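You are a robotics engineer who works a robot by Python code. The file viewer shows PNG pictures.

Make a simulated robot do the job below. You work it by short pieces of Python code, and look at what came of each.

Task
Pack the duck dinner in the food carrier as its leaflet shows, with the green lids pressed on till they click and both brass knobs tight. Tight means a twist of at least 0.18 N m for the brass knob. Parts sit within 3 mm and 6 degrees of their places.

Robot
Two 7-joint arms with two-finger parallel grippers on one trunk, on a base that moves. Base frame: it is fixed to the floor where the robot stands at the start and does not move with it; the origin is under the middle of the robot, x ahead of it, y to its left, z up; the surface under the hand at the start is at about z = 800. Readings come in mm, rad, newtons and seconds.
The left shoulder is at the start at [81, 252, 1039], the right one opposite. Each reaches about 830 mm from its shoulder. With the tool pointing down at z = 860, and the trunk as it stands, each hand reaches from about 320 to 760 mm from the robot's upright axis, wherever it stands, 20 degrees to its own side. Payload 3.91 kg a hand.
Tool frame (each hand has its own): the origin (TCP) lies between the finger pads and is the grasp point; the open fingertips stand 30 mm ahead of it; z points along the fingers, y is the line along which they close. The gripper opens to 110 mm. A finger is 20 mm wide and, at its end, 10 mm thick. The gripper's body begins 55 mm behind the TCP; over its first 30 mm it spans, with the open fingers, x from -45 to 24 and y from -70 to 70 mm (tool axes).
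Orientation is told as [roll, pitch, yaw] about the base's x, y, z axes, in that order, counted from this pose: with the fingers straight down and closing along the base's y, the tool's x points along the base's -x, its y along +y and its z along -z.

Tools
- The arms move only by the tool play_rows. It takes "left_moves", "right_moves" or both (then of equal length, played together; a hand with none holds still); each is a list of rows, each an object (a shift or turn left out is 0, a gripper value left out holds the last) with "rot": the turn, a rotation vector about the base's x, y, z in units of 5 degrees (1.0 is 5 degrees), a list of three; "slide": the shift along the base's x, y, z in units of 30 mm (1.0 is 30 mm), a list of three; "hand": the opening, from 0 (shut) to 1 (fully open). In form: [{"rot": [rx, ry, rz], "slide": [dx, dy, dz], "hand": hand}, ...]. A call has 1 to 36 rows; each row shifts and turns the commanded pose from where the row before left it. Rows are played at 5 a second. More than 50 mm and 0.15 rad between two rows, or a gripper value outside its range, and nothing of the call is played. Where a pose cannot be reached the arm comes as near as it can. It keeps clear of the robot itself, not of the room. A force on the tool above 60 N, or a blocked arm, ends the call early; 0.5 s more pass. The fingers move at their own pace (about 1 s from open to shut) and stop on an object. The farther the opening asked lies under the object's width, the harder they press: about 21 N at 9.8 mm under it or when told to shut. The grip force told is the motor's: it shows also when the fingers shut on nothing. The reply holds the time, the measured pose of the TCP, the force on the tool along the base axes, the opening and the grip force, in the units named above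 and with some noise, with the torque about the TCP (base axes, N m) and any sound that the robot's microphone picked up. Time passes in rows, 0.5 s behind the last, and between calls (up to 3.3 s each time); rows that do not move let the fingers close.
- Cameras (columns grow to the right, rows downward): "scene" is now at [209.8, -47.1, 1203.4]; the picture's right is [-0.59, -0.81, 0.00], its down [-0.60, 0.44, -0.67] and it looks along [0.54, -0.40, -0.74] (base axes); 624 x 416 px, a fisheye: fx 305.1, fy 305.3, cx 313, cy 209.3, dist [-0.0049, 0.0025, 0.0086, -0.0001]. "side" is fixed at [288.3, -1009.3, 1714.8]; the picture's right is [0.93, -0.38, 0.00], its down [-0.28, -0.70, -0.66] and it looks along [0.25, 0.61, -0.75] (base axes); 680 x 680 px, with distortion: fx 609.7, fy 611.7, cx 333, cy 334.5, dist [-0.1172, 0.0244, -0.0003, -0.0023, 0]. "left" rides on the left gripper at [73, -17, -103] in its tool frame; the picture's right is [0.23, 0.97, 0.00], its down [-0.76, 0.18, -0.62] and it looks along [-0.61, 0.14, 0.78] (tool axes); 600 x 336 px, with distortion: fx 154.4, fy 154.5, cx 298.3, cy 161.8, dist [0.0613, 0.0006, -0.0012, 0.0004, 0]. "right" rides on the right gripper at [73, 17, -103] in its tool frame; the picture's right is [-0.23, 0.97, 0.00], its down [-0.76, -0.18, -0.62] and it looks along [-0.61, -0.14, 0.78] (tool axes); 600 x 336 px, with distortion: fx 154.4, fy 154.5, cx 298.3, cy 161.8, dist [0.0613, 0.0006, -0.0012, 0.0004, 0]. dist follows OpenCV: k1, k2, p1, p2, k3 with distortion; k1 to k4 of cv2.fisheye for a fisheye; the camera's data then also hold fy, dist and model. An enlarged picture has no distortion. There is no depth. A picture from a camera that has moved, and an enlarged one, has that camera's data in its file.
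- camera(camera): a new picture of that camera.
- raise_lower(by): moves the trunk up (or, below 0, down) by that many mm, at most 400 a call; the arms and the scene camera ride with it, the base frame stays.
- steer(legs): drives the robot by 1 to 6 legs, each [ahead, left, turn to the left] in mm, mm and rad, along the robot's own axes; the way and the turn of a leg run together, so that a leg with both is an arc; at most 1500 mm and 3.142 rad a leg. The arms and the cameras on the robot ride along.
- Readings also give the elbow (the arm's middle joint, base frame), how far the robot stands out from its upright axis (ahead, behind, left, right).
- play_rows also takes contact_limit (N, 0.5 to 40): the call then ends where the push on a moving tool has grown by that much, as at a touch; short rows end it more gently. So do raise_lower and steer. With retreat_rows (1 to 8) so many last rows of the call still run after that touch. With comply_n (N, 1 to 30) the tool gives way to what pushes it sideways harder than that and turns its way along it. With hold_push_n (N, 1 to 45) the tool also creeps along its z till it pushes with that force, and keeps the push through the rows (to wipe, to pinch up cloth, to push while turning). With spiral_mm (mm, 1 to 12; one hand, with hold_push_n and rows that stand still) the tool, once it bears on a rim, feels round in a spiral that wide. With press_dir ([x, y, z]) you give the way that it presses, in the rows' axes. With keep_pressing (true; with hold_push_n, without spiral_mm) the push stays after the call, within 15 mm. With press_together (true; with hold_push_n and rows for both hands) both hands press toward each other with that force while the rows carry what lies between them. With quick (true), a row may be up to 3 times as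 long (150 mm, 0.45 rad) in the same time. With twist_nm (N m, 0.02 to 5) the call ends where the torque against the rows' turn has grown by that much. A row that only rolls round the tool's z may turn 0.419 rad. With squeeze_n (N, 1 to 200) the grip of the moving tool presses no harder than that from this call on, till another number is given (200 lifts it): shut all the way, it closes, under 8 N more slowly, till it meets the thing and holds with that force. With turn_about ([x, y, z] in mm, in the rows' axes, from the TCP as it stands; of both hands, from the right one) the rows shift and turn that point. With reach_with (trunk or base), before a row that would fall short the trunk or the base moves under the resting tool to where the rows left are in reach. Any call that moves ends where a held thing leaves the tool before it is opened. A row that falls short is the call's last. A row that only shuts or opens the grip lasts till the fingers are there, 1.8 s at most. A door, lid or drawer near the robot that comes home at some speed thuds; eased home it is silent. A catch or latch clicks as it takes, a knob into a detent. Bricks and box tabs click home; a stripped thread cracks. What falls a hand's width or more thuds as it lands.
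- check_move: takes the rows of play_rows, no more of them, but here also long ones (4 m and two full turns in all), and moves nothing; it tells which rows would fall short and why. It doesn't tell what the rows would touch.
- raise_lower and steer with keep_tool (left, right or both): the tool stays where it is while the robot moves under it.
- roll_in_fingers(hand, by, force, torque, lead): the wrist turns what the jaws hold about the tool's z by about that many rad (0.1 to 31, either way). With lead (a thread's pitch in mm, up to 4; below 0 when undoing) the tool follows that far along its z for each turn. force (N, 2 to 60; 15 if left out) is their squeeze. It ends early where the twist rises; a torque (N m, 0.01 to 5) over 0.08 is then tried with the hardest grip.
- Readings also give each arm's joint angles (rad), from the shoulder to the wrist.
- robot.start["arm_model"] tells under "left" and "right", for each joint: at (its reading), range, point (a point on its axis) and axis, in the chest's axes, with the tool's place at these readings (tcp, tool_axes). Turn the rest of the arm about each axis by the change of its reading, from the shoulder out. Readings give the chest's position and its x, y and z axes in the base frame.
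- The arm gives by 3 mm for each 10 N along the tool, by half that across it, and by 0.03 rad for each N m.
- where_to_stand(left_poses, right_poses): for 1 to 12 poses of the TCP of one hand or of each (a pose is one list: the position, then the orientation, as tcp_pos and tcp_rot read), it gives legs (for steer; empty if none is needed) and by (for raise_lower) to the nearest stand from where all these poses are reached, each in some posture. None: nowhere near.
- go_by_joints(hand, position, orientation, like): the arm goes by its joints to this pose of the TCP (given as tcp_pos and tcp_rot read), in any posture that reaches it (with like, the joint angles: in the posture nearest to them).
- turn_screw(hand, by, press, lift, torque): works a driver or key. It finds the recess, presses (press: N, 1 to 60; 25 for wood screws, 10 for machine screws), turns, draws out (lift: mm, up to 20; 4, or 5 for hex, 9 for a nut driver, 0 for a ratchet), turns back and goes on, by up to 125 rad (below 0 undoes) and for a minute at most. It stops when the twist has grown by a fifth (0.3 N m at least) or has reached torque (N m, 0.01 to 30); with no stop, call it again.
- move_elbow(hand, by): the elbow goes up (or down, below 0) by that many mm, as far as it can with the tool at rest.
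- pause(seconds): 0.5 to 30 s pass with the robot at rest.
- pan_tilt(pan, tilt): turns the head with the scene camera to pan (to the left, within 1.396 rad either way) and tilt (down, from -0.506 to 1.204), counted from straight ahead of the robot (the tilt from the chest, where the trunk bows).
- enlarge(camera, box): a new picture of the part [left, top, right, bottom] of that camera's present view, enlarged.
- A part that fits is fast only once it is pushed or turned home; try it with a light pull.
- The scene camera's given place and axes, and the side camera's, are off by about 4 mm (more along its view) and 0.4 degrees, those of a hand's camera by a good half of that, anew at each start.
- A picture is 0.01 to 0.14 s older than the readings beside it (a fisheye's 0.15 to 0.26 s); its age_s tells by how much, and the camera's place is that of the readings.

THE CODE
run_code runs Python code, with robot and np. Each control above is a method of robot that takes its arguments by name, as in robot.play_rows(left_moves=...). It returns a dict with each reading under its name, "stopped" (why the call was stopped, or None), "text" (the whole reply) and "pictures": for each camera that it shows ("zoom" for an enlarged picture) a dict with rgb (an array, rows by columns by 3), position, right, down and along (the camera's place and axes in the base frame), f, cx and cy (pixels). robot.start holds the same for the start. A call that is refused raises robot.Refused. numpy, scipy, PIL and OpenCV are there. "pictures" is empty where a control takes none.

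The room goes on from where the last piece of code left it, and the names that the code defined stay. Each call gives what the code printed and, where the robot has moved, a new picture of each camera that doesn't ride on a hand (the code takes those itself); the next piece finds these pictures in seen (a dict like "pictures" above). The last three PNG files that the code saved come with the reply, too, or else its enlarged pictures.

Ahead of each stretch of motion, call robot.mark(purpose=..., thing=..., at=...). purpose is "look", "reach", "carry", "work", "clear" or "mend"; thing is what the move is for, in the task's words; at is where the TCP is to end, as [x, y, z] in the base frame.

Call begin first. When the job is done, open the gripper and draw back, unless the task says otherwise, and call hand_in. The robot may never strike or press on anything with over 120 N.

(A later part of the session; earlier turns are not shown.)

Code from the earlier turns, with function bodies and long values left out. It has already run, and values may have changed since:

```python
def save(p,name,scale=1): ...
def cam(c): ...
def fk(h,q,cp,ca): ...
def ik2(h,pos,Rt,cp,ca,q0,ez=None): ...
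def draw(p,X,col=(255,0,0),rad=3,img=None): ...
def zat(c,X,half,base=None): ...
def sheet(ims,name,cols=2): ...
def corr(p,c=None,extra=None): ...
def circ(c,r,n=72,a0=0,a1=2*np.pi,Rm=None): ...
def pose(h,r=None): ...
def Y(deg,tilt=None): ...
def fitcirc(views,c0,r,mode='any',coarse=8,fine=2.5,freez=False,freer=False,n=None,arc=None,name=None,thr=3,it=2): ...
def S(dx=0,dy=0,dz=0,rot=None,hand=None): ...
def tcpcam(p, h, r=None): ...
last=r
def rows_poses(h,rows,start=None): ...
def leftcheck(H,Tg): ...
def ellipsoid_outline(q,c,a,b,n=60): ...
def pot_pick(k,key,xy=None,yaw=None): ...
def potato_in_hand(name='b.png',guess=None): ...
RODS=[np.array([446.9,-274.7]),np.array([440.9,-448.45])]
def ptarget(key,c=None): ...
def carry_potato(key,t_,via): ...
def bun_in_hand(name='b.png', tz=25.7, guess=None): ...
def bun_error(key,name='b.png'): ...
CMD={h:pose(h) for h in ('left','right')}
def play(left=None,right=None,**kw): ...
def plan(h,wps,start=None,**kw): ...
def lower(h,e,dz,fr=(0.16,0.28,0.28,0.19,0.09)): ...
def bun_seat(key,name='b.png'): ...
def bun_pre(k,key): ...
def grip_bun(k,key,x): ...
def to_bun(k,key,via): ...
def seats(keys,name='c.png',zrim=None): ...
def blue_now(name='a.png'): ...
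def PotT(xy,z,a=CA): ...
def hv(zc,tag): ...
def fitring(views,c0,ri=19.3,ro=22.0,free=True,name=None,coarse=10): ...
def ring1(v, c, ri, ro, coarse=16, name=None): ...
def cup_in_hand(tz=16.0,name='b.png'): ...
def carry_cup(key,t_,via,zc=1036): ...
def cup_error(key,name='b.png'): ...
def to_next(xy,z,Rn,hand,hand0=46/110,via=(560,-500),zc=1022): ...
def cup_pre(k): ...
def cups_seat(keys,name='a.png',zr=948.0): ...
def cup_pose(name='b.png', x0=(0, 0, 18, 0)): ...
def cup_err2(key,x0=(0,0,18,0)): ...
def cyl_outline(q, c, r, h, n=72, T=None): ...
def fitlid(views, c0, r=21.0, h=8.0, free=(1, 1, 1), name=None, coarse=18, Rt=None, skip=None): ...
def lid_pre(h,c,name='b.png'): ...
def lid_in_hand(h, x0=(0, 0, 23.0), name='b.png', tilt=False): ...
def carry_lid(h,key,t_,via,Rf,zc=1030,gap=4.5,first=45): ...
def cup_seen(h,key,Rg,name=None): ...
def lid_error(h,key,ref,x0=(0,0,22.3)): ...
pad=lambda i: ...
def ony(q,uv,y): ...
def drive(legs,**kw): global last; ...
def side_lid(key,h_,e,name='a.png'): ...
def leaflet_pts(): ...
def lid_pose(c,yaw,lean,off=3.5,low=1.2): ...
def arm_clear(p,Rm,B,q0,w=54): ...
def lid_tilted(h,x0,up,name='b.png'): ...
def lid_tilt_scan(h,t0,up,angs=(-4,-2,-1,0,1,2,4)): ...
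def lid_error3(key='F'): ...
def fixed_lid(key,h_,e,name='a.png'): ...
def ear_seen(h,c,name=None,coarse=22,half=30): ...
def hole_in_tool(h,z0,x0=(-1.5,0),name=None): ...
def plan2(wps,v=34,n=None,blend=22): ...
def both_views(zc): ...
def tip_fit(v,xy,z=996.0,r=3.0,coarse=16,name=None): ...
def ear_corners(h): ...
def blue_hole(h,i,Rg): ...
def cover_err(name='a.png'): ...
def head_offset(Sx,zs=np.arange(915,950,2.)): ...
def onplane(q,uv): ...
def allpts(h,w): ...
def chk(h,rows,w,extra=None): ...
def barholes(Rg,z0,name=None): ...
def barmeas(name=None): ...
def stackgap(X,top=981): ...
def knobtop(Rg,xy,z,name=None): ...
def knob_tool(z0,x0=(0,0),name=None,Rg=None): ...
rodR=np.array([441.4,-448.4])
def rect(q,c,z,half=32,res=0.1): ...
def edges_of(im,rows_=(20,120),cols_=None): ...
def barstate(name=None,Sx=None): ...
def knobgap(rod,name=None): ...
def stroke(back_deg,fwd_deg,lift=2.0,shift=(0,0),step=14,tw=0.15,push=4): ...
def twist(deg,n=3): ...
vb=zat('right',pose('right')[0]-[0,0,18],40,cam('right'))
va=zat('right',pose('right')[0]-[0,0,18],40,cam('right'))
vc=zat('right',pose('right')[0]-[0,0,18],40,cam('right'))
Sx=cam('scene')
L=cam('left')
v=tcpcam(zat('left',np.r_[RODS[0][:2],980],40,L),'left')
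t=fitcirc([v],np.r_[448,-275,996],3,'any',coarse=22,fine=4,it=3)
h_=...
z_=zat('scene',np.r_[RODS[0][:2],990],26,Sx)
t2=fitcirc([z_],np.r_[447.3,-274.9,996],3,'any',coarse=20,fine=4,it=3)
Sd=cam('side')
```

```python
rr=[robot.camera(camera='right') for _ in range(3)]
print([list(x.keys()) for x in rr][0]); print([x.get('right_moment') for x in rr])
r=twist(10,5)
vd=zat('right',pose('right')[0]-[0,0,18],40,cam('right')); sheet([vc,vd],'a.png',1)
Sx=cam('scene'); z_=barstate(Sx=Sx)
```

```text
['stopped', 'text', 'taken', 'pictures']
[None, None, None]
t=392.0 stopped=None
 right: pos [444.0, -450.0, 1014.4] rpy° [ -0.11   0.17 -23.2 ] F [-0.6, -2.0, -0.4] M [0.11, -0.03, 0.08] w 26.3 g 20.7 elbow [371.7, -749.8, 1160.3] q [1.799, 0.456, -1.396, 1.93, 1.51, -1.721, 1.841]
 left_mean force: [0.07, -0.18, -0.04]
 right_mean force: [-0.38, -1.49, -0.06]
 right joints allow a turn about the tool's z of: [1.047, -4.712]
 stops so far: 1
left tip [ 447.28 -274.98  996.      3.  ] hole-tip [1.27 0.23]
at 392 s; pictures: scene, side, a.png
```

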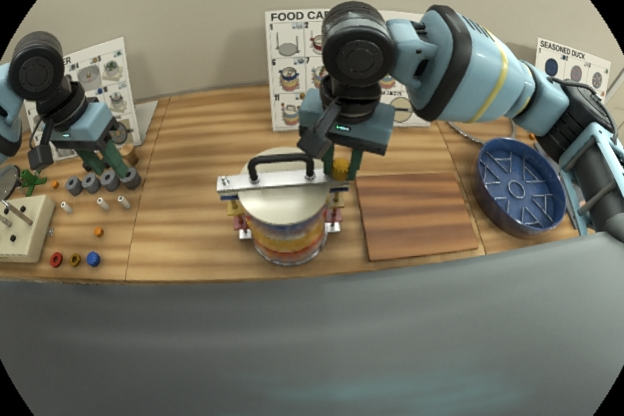

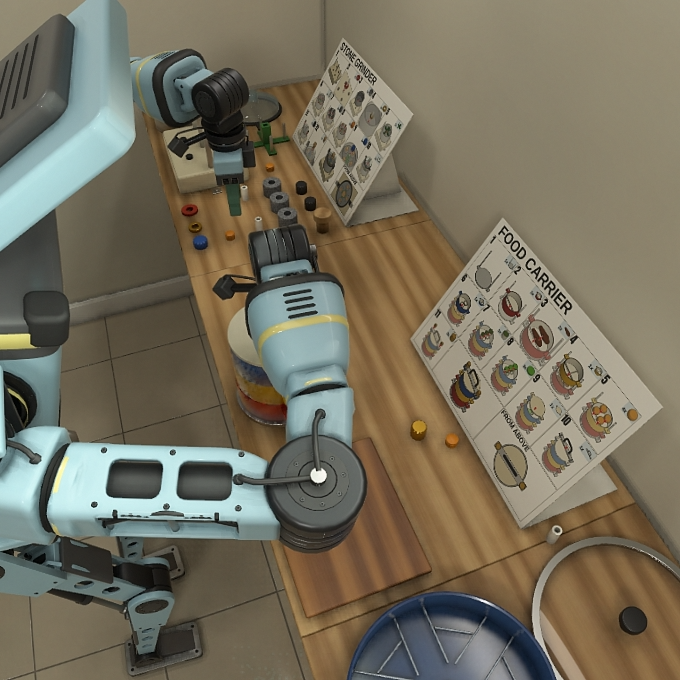

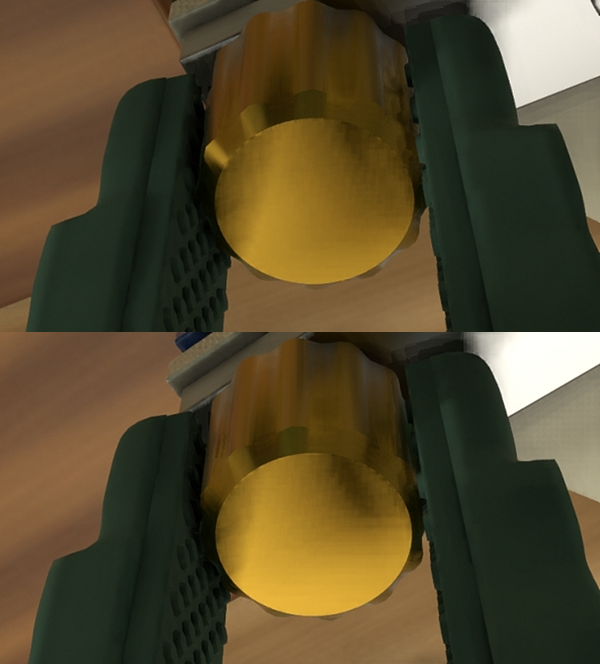

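```python
p0,R0c=CMD['right']; RKb=Y(115); K2=np.array([639.2,-539.4])
rows=[S(hand=0.31)]+plan('right',[((p0[0],p0[1],1052),R0c,0.32),((485,-475,1062),Y(5),0.38),((K2[0]-12,K2[1]+4,985),Y(85),0.4),((K2[0],K2[1],905),RKb,0.4),((K2[0],K2[1],865),RKb,0.4)],v=36,w=0.145,blend=16,hand0=0.31)
print(len(rows),max(np.linalg.norm(x.get('rot',[0]))*5 for x in rows)); chk('right',rows,35); t_=robot.check_move(right_moves=rows)['text']; print(t_)
print(np.round([T[:3,3] for T in rows_poses('right',rows,CMD['right'])[3::4]],0)[:7])
```

```text
22 8.024109671798817
right stack [  2.   2.   3.  10.  19.  30.  42.  47.  52.  57.  66.  78.  91. 102. 115. 122. 130. 133. 134. 139. 141. 142.] 
 leaflet [318. 325. 334. 329. 324. 315. 299. 279. 260. 242. 224. 206. 189. 172. 156. 140. 126. 112.  98.  85.  71.  64.] 
 forearm [133, 144, 164, 169, 174, 179, 179, 177, 175, 173, 173, 173, 174, 175, 177, 180, 175, 164, 155, 146, 134, 129] q end [ 1.66  0.3  -1.53  0.97  1.38 -1.4  -1.36] 8.889483136175953e-07
every row is in reach
[[ 444. -450. 1014.]
 [ 444. -450. 1028.]
 [ 446. -451. 1051.]
 [ 457. -458. 1055.]
 [ 469. -465. 1058.]
 [ 480. -472. 1061.]
 [ 493. -479. 1058.]]
at 392 s; pictures: scene, side
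```

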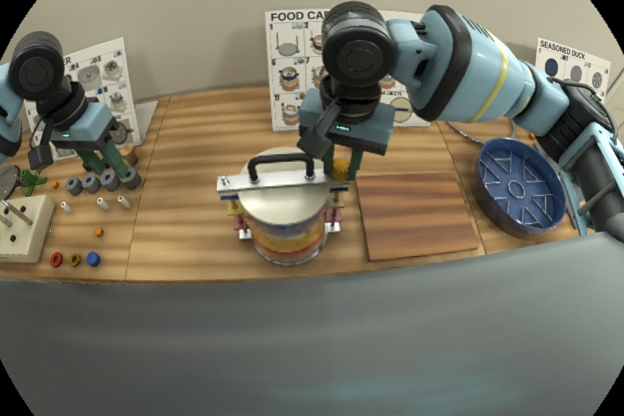

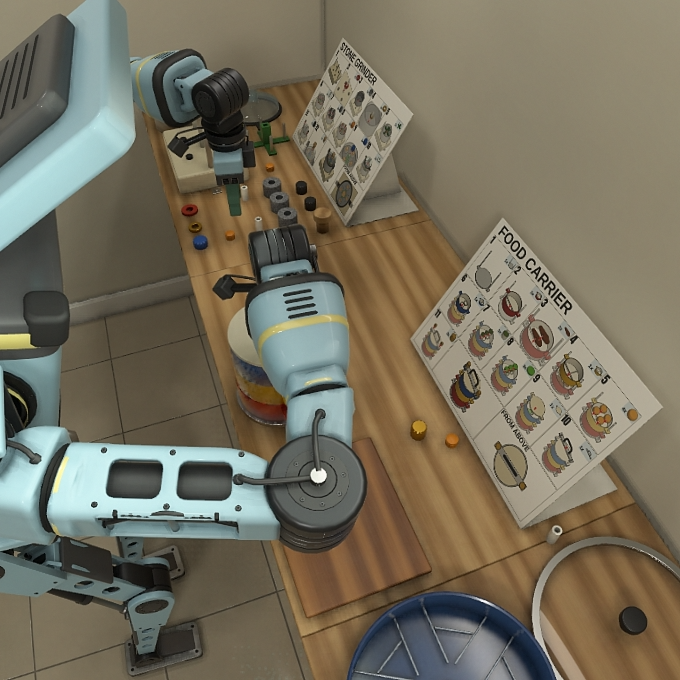

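```python
robot.mark(purpose='reach',thing='second brass knob',at=[K2[0],K2[1],835])
r=play(right=rows)
Sx=cam('scene'); L=cam('left'); Rg=cam('right'); Sd=cam('side')
save(zat('side',np.array([444,-400,985.]),50,Sd),'a.png')
save(zat('scene',np.array([444,-362,975.]),72,Sx),'b.png')
p,Rm=pose('right'); k=knob_tool(p[2]-825,((np.r_[K2,825]-p)@Rm)[:2],name='c.png')
```

```text
t=397.6 stopped=None
 right: pos [637.7, -541.1, 865.2] rpy° [  0.    -0.11 115.57] F [-0.6, -0.4, 0.1] M [0.01, 0.01, -0.02] w 43.3 g 0.0 elbow [379.4, -701.3, 1111.2] q [1.656, 0.309, -1.517, 0.972, 1.377, -1.407, -1.368]
 right joints allow a turn about the tool's z of: [4.363, -1.571]
 stops so far: 1
knob top in tool [-0.52 -2.66 39.82] raw [-0.72 -2.71 40.2  11.53] 0.02
at 398 s; pictures: scene, side, a.png, b.png, c.png
```

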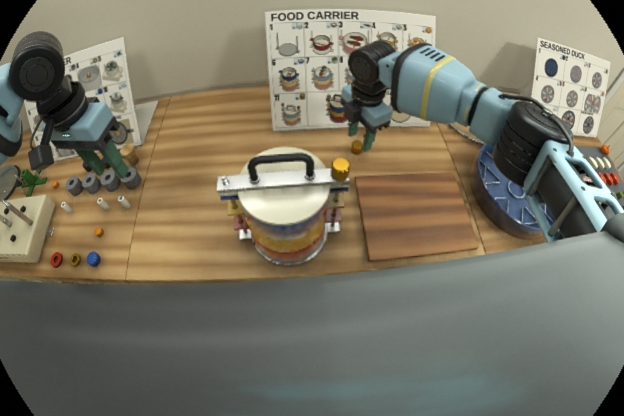

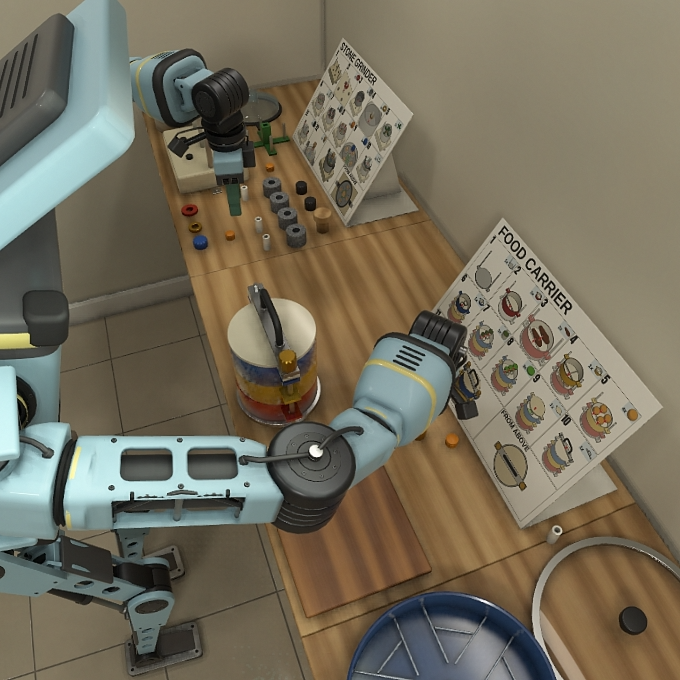

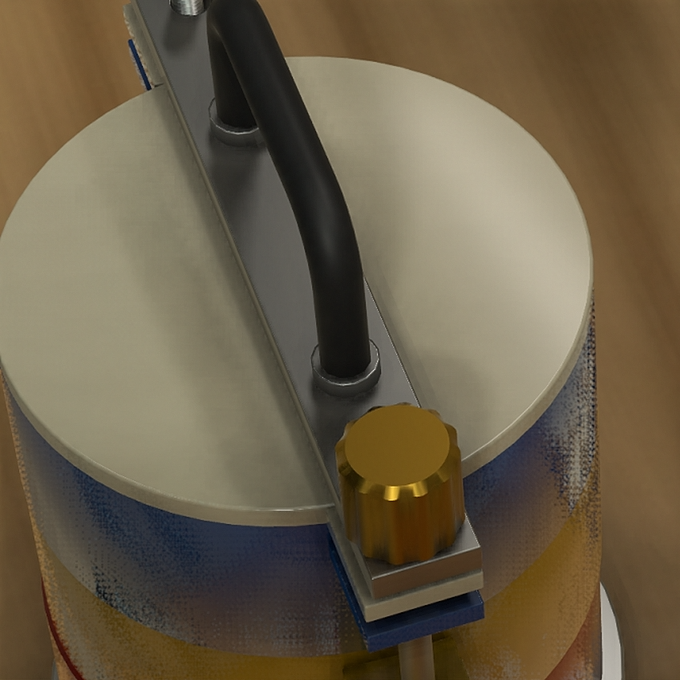

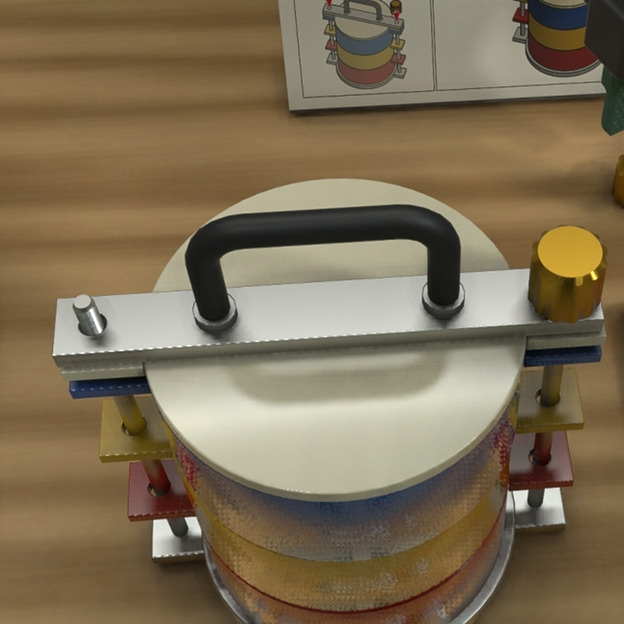

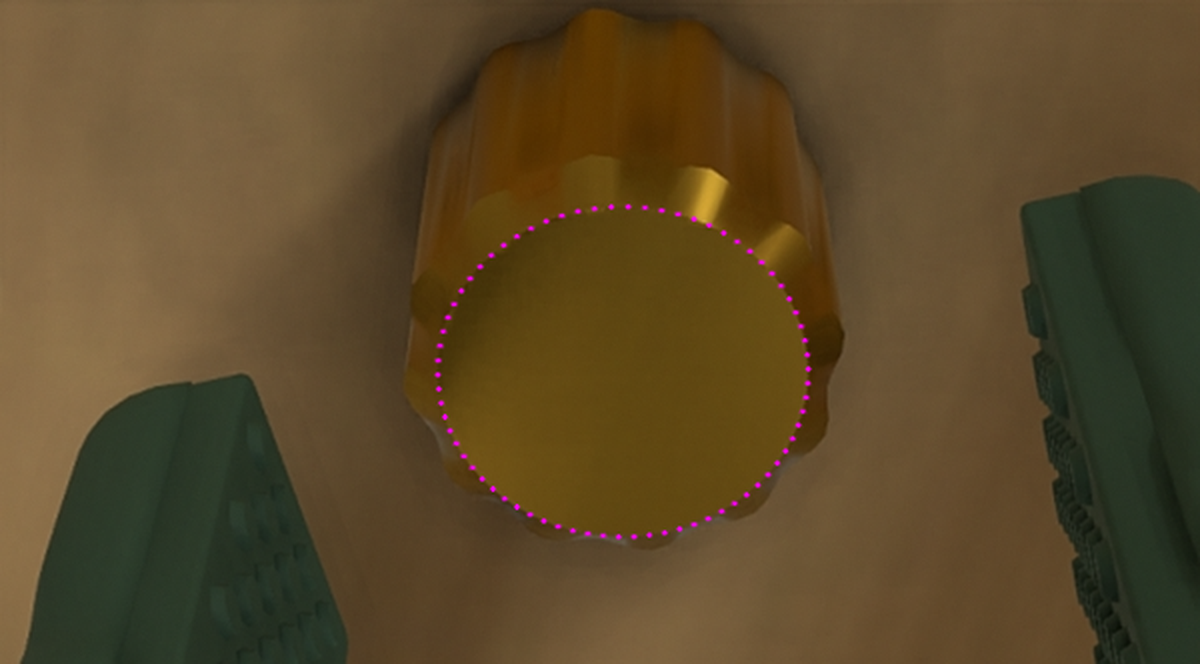

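```python
e=(Rm@np.r_[k[:2],0])[:2]*0.8
rows=lower('right',e,30)
for i,rw in enumerate(rows): rw['hand']=0.4-0.08*(i+1)/5
r=play(right=rows+[S(hand=0),S()])
kt=knob_tool(10.3,name='a.png')
```

```text
t=399.6 stopped=None
 right: pos [640.0, -538.8, 836.7] rpy° [  0.    -0.29 115.05] F [0.0, 0.3, -0.6] M [0.04, 0.03, 0.04] w 26.2 g 20.8 elbow [378.1, -683.1, 1097.2] q [1.614, 0.264, -1.517, 0.881, 1.358, -1.363, -1.401]
 left_mean force: [-0.45, 0.13, 0.02]
 right_mean force: [-0.27, 0.16, 0.22]
 right joints allow a turn about the tool's z of: [4.363, -1.571]
 stops so far: 1
knob top in tool [ 0.52 -0.06 11.3 ] raw [ 1.17  0.07 10.3  11.4 ] 0.02
at 400 s; pictures: scene, side, a.png
```

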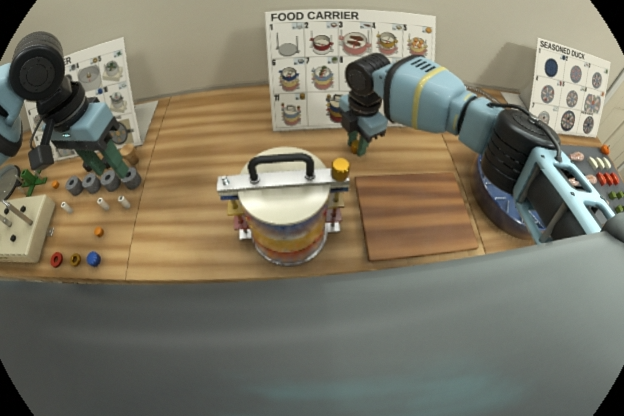

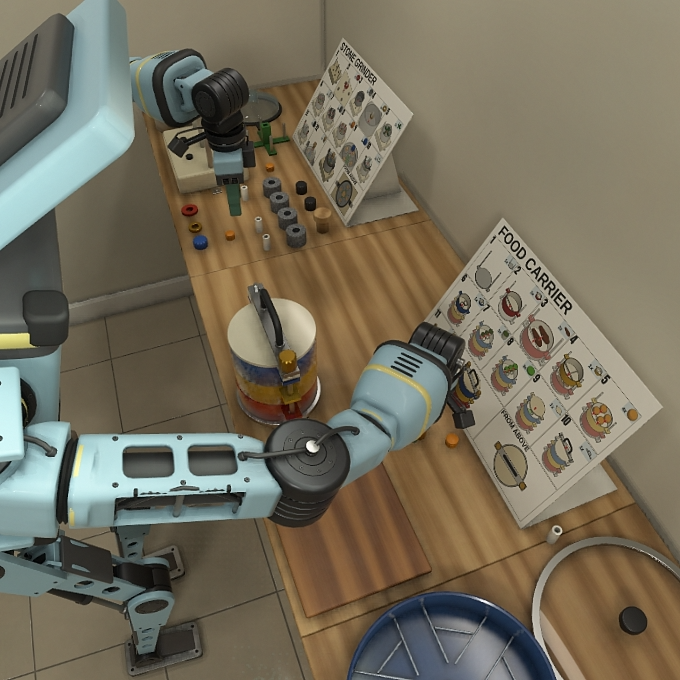

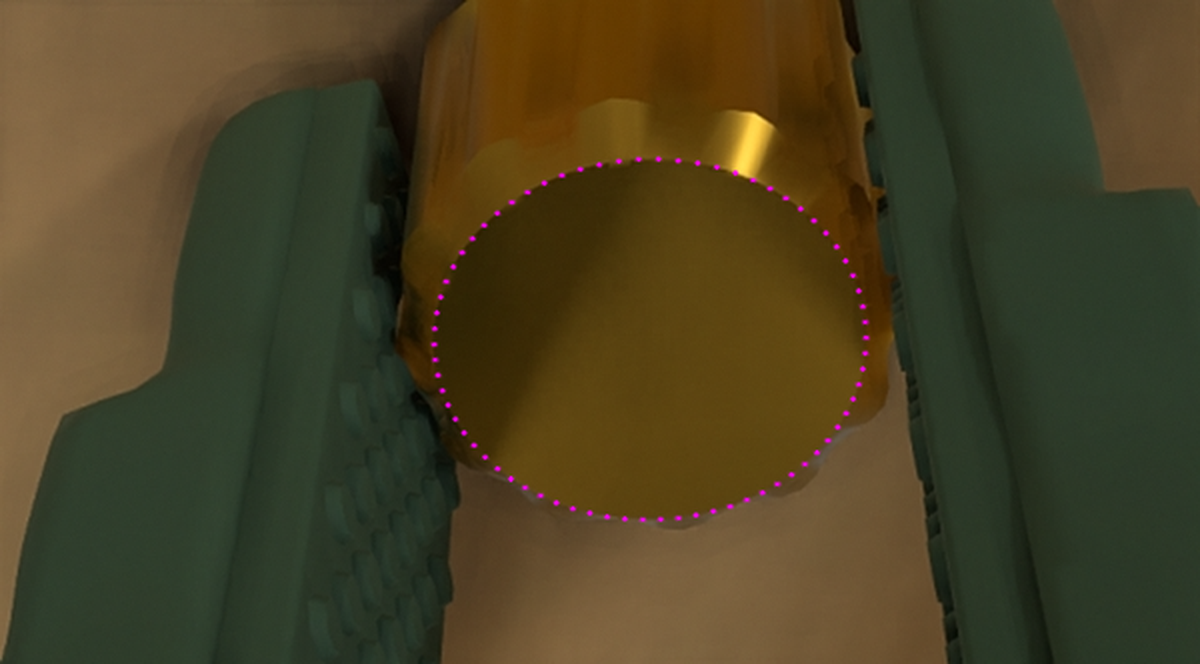

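```python
knobP=np.vstack([circ(np.r_[kt[:2],z],14,24) for z in (11,24,37)])
RK2=Y(228); rodL=np.array([447.4,-274.6])
tgt=rodL-(RK2@np.r_[kt[:2],0])[:2]
p0,R0c=CMD['right']
rows=plan('right',[((p0[0],p0[1],875),R0c,None),((585,-420,1040),Y(170),None),((500,-295,1062),Y(218),None),((tgt[0],tgt[1],1056),RK2,None),((tgt[0],tgt[1],1040),RK2,None)],v=34,w=0.14,blend=18)
print(len(rows),tgt); chk('right',rows,27,knobP); t_=robot.check_move(right_moves=rows)['text']; print(t_)
qq=np.array(last['right_joint angles'])
for T in rows_poses('right',rows,CMD['right'])[3::4]:
    qq,e=ik2('right',T[:3,3],T[:3,:3],last['chest position'],last['chest axes'],qq); pts=fk('right',qq,last['chest position'],last['chest axes'])[2]
print('elbow',pts[3].round(),'wrist',pts[5].round())
print(robot.check_move(right_moves=rows+[S(dz=-22)]+[S(rot=[0,0,-20])]*15)['text'] if len(rows)+16<=36 else 'long')
```

```text
18 [ 447.1  -275.03]
right stack [142. 139. 124. 108.  99.  96.  94.  79.  66.  51.  39.  35.  35.  37.  37.  21.  15.  11.] 
 leaflet [ 59.  73.  92. 111. 132. 152. 173. 192. 209. 223. 237. 252. 266. 281. 296. 320. 337. 334.] 
 forearm [123, 130, 130, 131, 134, 141, 150, 160, 170, 168, 166, 166, 168, 172, 175, 174, 169, 159] q end [ 1.91 -0.06 -1.45  1.47  1.55 -1.69 -2.47] 5.137578977235961e-07
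every row is in reach
elbow [ 397. -578. 1195.] wrist [ 447. -275. 1230.]
every row is in reach
at 400 s; pictures: scene, side
```

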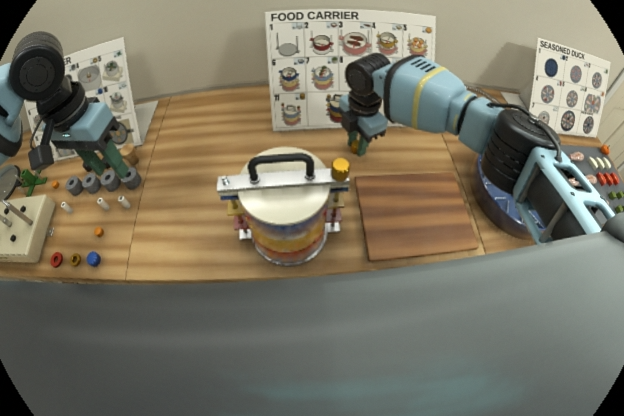

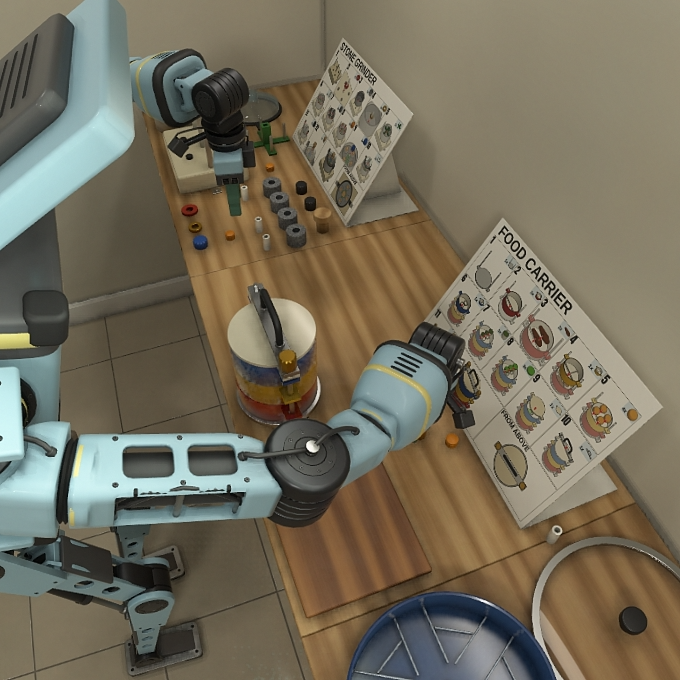

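```python
robot.mark(purpose='carry',thing='second brass knob',at=[tgt[0],tgt[1],1020])
r=play(right=rows)
def knobL():
    Sx=cam('scene'); L=cam('left'); Rg=cam('right'); p,Rm=pose('right'); k=knob_tool(11.3,kt[:2],Rg=Rg); ktop=p+Rm@k; kb=p+Rm@np.r_[k[:2],k[2]+25.6]; print('knob bottom',kb.round(2))
    vB=tcpcam(zat('right',np.r_[rodL,982],56,Rg),'right'); now=rect(vB,kb[:2],980)
    zs=zat('scene',np.r_[rodL,1005],32,Sx); vl=tcpcam(zat('left',np.r_[rodL,1003],50,L),'left')
    return now,zs,vl,ktop,kb,vB
now,zs,vl,ktop,kb,vB=knobL()
save(now[::-1],'a.png'); save(zs,'b.png'); save(vl,'c.png',2)
```

```text
t=403.7 stopped=None
 right: pos [448.2, -276.9, 1040.1] rpy° [  -0.34   -0.06 -132.07] F [0.5, -0.2, -0.5] M [0.01, 0.02, -0.03] w 26.2 g 20.8 elbow [399.6, -578.6, 1197.7] q [1.922, -0.056, -1.463, 1.47, 1.564, -1.676, -2.478]
 right joints allow a turn about the tool's z of: [5.411, -0.524]
 stops so far: 1
knob top in tool [ 0.79 -0.01 10.76] raw [ 0.44 -0.09 11.3  11.55] 0.02
knob bottom [ 448.53 -276.19 1003.74]
at 404 s; pictures: scene, side, a.png, b.png, c.png
```

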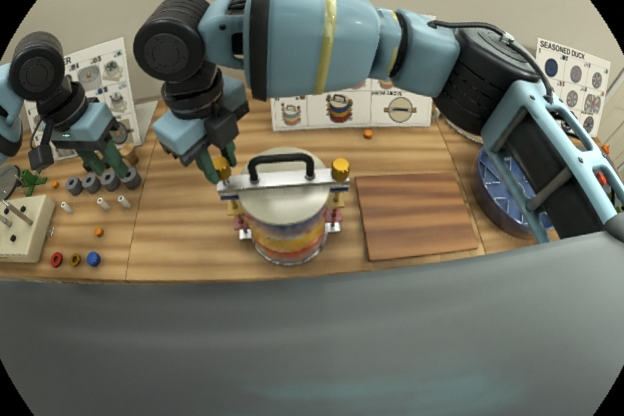

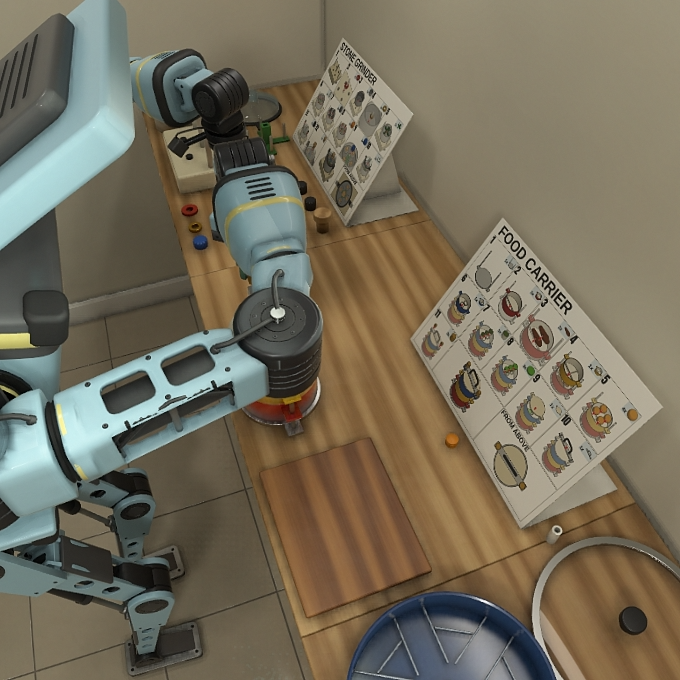

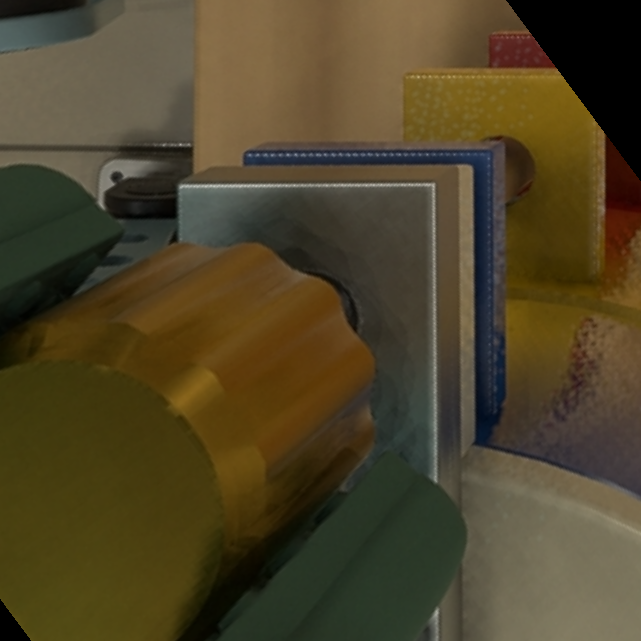

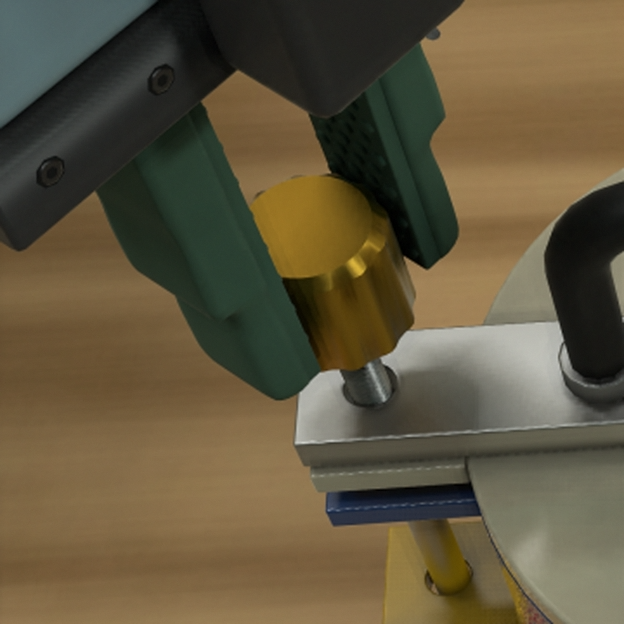

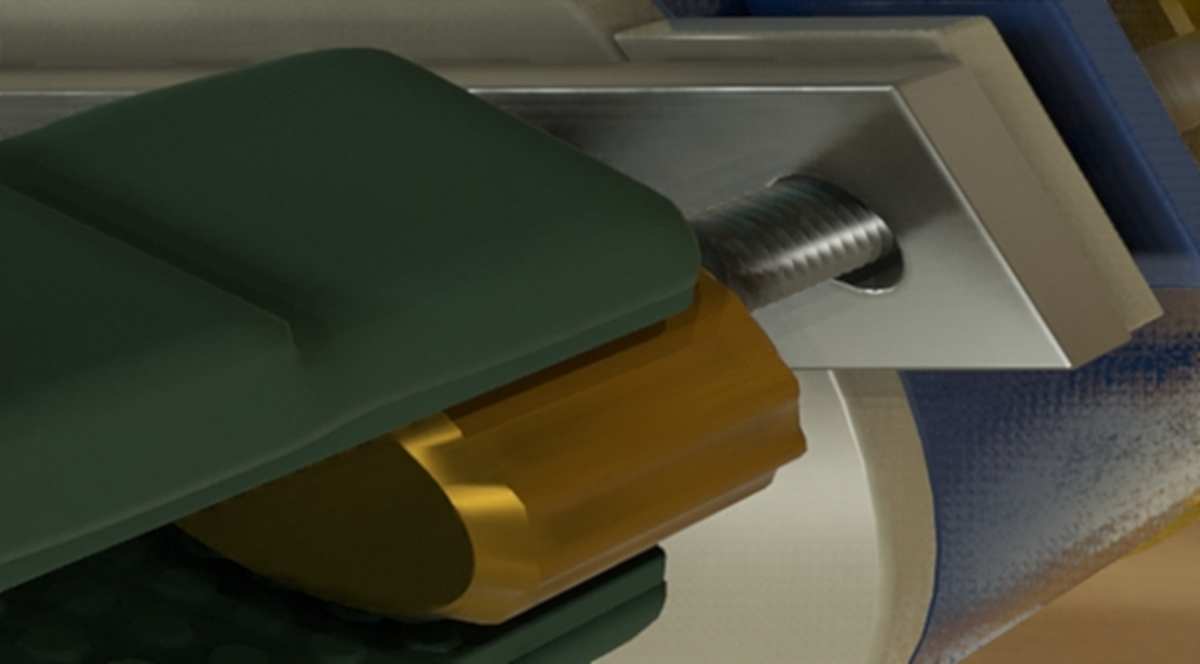

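```python
def knobL2():
    a=fitcirc([zs],ktop,11.5,'any',coarse=14,fine=3,it=3); m=fitcirc.med; b=fitcirc([zs],np.r_[448.5,-274.7,980],5.2,'dark_in',coarse=10,fine=3,it=3)
    print('head knob',a.round(2),round(m,2),'hole',b.round(2),round(fitcirc.med,2),'rod-knob',(b[:2]-[1.25,0.2]-a[:2]).round(2))
    c=fitcirc([vl],ktop+[0,-2,0],11.5,'any',coarse=20,fine=3,it=3); m=fitcirc.med; d=fitcirc([vl],np.r_[448.6,-277,980],5.3,'dark_in',coarse=16,fine=3,it=3)
    print('left knob',c.round(2),round(m,2),'hole',d.round(2),round(fitcirc.med,2),'rod-knob',(d[:2]-[1.02,0.07]-c[:2]).round(2))
    save(draw(corr(zs),np.vstack([circ(a[:3],11.5),circ(b[:3],5.2)]),(255,0,255),0.6),'b.png'); save(draw(vl,np.vstack([circ(c[:3],11.5),circ(d[:3],5.3)]),(255,0,255),0.5),'c.png',2)
knobL2()
```

```text
head knob [ 448.11 -275.53 1029.34   11.5 ] 0.06 hole [ 448.5  -274.71  980.      5.2 ] 0.08 rod-knob [-0.86  0.62]
left knob [ 449.07 -276.46 1029.34   11.5 ] 0.08 hole [ 448.66 -277.91  980.      5.3 ] 0.05 rod-knob [-1.42 -1.53]
at 404 s; pictures: b.png, c.png
```

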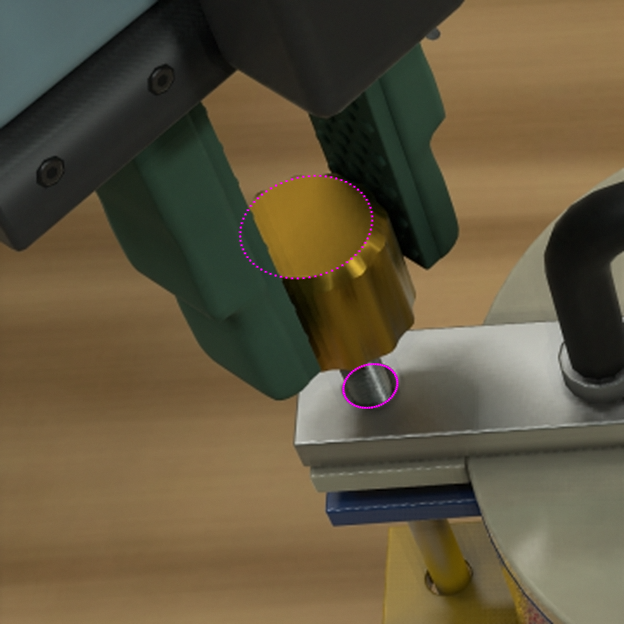

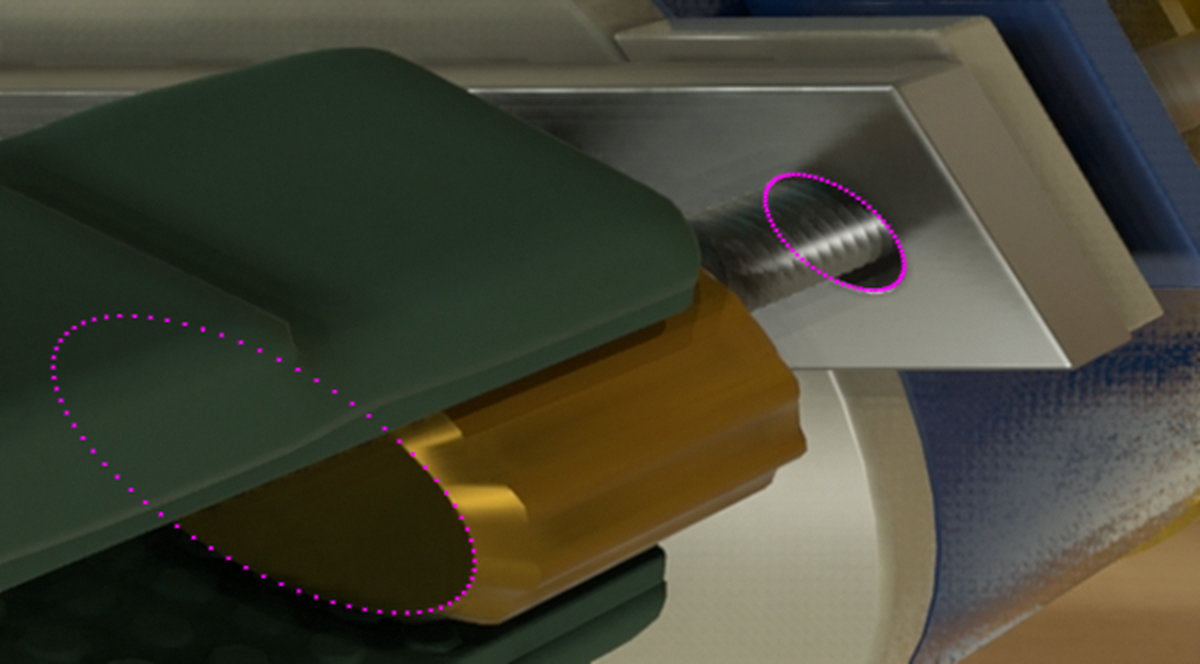

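```python
r=play(right=[S(-1.0,0.15,-1.5),S(-0.8,0.1,-2.0)])
now,zs,vl,ktop,kb,vB=knobL(); knobL2(); save(now[::-1],'a.png')
```

```text
t=404.4 stopped=None
 right: pos [447.4, -275.0, 1036.7] rpy° [  -0.46    0.06 -131.95] F [0.0, -0.3, -1.0] M [-0.03, -0.03, 0.04] w 26.2 g 20.8 elbow [399.2, -582.1, 1196.9] q [1.915, -0.056, -1.466, 1.475, 1.557, -1.67, -2.473]
 right joints allow a turn about the tool's z of: [5.411, -0.524]
 stops so far: 1
knob top in tool [ 0.78 -0.03 10.87] raw [ 0.5  -0.09 11.3  11.54] 0.03
knob bottom [ 447.7  -274.18 1000.23]
head knob [ 447.82 -274.98 1025.83   11.5 ] 0.06 hole [ 448.57 -274.63  980.      5.2 ] 0.06 rod-knob [-0.51  0.15]
left knob [ 447.24 -275.47 1025.83   11.5 ] 0.06 hole [ 448.67 -277.81  980.      5.3 ] 0.04 rod-knob [ 0.41 -2.4 ]
at 404 s; pictures: scene, side, b.png, c.png, a.png
```

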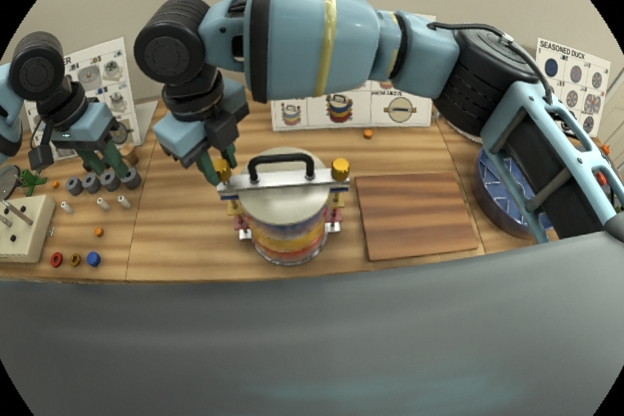

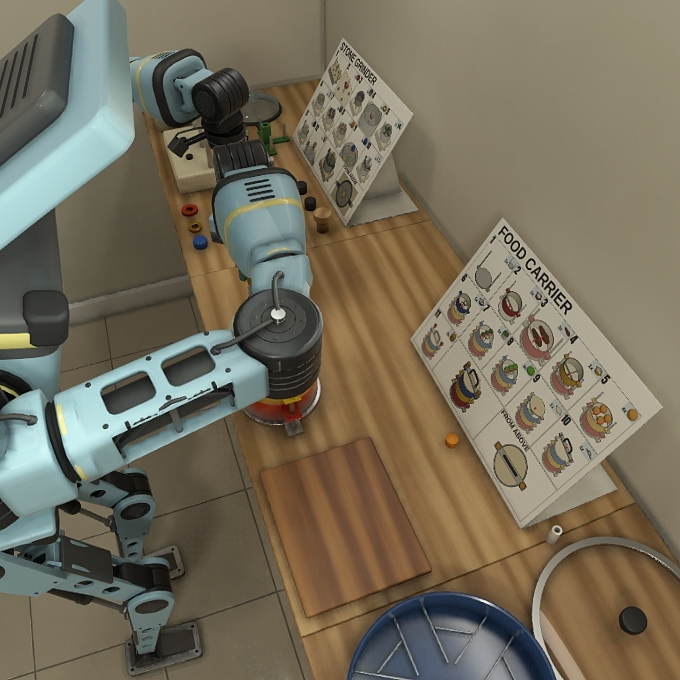

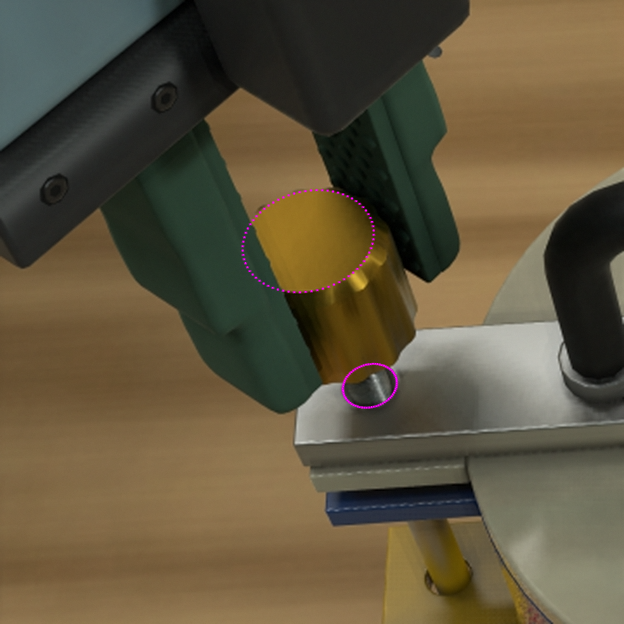

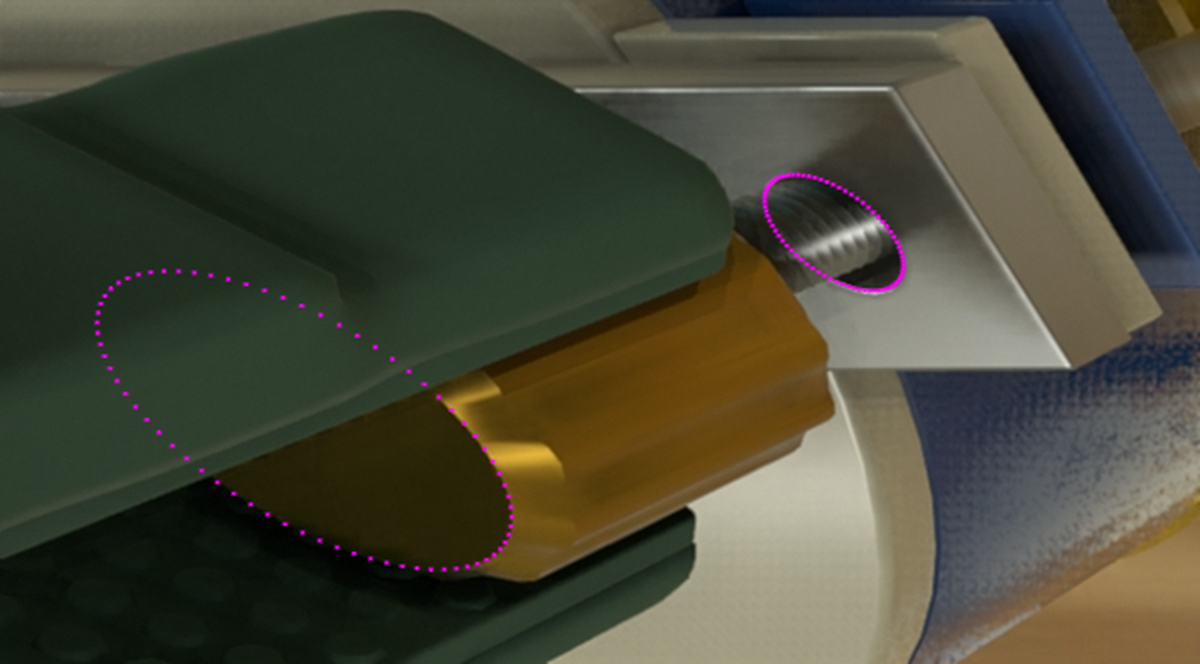

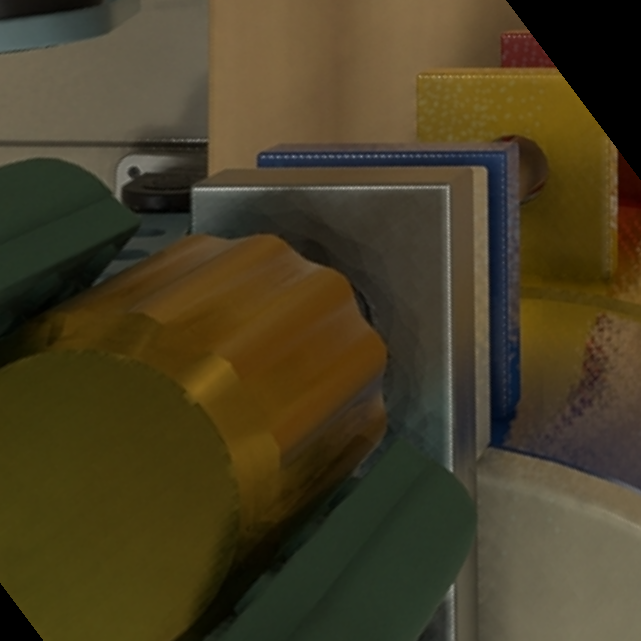

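```python
r=play(right=[S(-0.3,0,-2)]+[S(dz=-2.5)]*4+[S(dz=-2)]*4,contact_limit=6)
Sx=cam('scene'); L=cam('left'); Rg=cam('right'); p,Rm=pose('right')
kt2=knob_tool(10.8,kt[:2]); print('knob bottom',p+Rm@np.r_[kt2[:2],kt2[2]+25.6])
save(zat('scene',np.r_[rodL,1000],32,Sx),'a.png'); save(zat('left',np.r_[rodL,992],50,L),'b.png',2)
```

```text
t=406.6 stopped=stopped in row 8 (right hand): the force on the tool changed by as much as was asked; the commanded pose now lies on the row's line, as far along as the tool got
 right: pos [445.9, -274.3, 1022.1] rpy° [  -0.29   -0.23 -132.01] F [0.1, -2.9, -0.2] M [-0.12, 0.0, -0.02] w 26.2 g 21.2 elbow [398.3, -579.6, 1184.6] q [1.892, -0.058, -1.485, 1.475, 1.534, -1.655, -2.473]
 right joints allow a turn about the tool's z of: [5.411, -0.524]
 stops so far: 1
 stopped in row 8 (right hand): the force on the tool changed by as much as was asked; the commanded pose now lies on the row's line, as far along as the tool got
knob top in tool [ 0.63 -0.06 11.03] raw [ 0.78 -0.03 10.8  11.48] 0.03
knob bottom [ 446.04 -273.78  985.47]
at 407 s; pictures: scene, side, a.png, b.png
```

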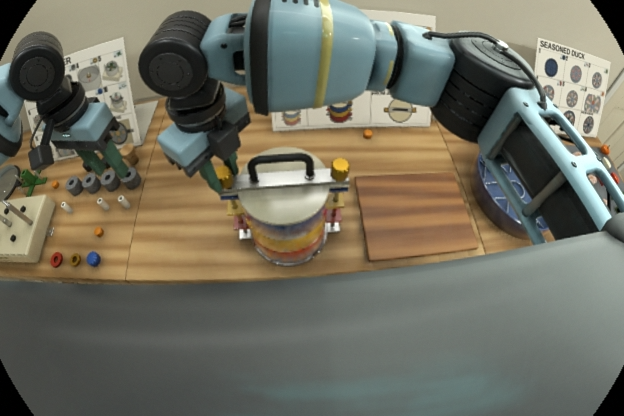

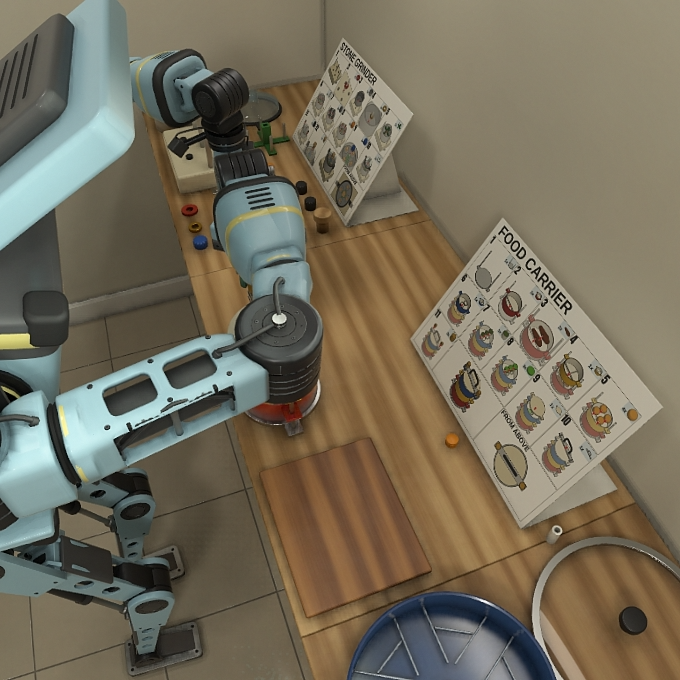

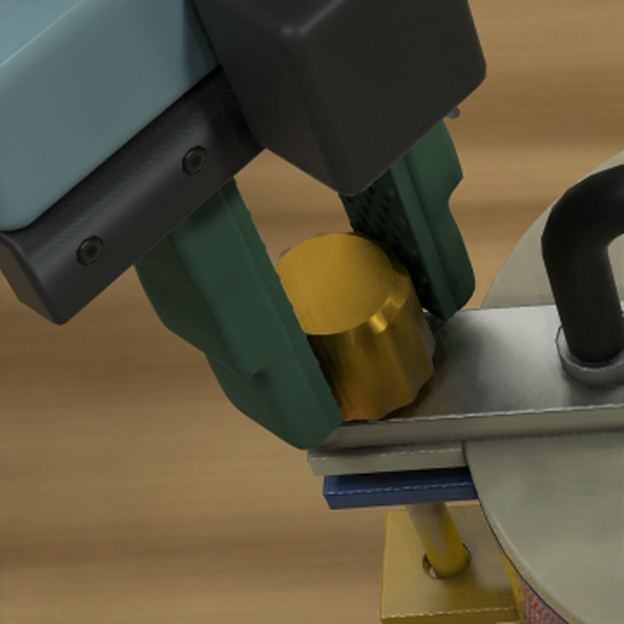

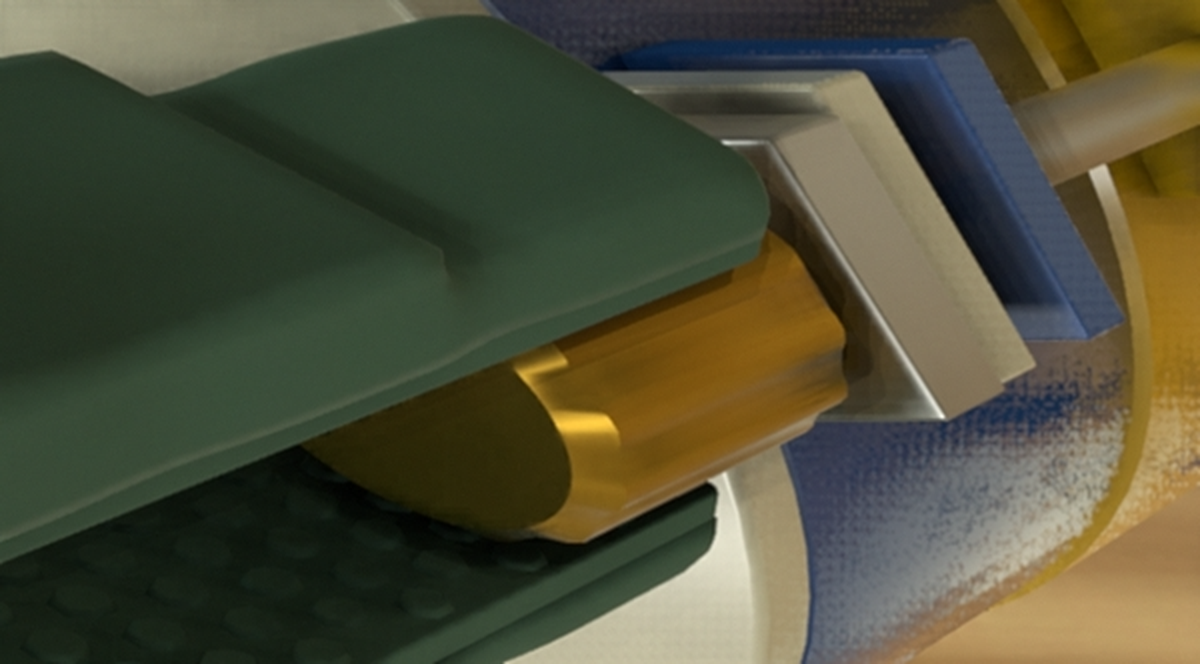

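```python
robot.mark(purpose='work',thing='second brass knob',at=[p[0],p[1],1016])
ang=[6,11]+[14]*19+[11,6]; print(sum(ang))
rows=[S(rot=[0,0,-a]) for a in ang]; rows[0]['slide']=[0,-0.4/30,0]
r=play(right=rows,hold_push_n=4,twist_nm=0.15,turn_about=(Rm@np.r_[kt2[:2],0]).tolist())
Sx=cam('scene'); L=cam('left'); p,Rm=pose('right'); knob_tool(10.8,kt[:2])
save(zat('scene',np.r_[rodL,1000],32,Sx),'a.png'); save(zat('left',np.r_[rodL,992],50,L),'b.png',2)
def knobR(Sx):
    z_=zat('scene',np.r_[rodR,1000],26,Sx); a=fitcirc([z_],np.r_[442,-449.2,1005.8],11.5,'any',coarse=14,fine=3,it=3); print('right knob top',a.round(2),round(fitcirc.med,2)); return z_
zr0=knobR(Sx)
```

```text
300
t=411.7 stopped=None
 right: pos [447.2, -274.5, 1021.4] rpy° [ -0.11  -0.23 -71.91] F [-0.4, -3.3, 3.6] M [-0.03, 0.09, 0.04] w 26.2 g 21.1 elbow [381.3, -556.5, 1106.8] q [1.607, -0.131, -1.168, 1.471, 1.189, -1.962, 2.691]
 right joints allow a turn about the tool's z of: [0.349, -5.76]
 stops so far: 1
knob top in tool [ 0.54 -0.07 11.15] raw [ 0.78 -0.02 10.8  11.46] 0.02
right knob top [ 442.52 -449.34 1005.8    11.5 ] 0.06
at 412 s; pictures: scene, side, a.png, b.png
```

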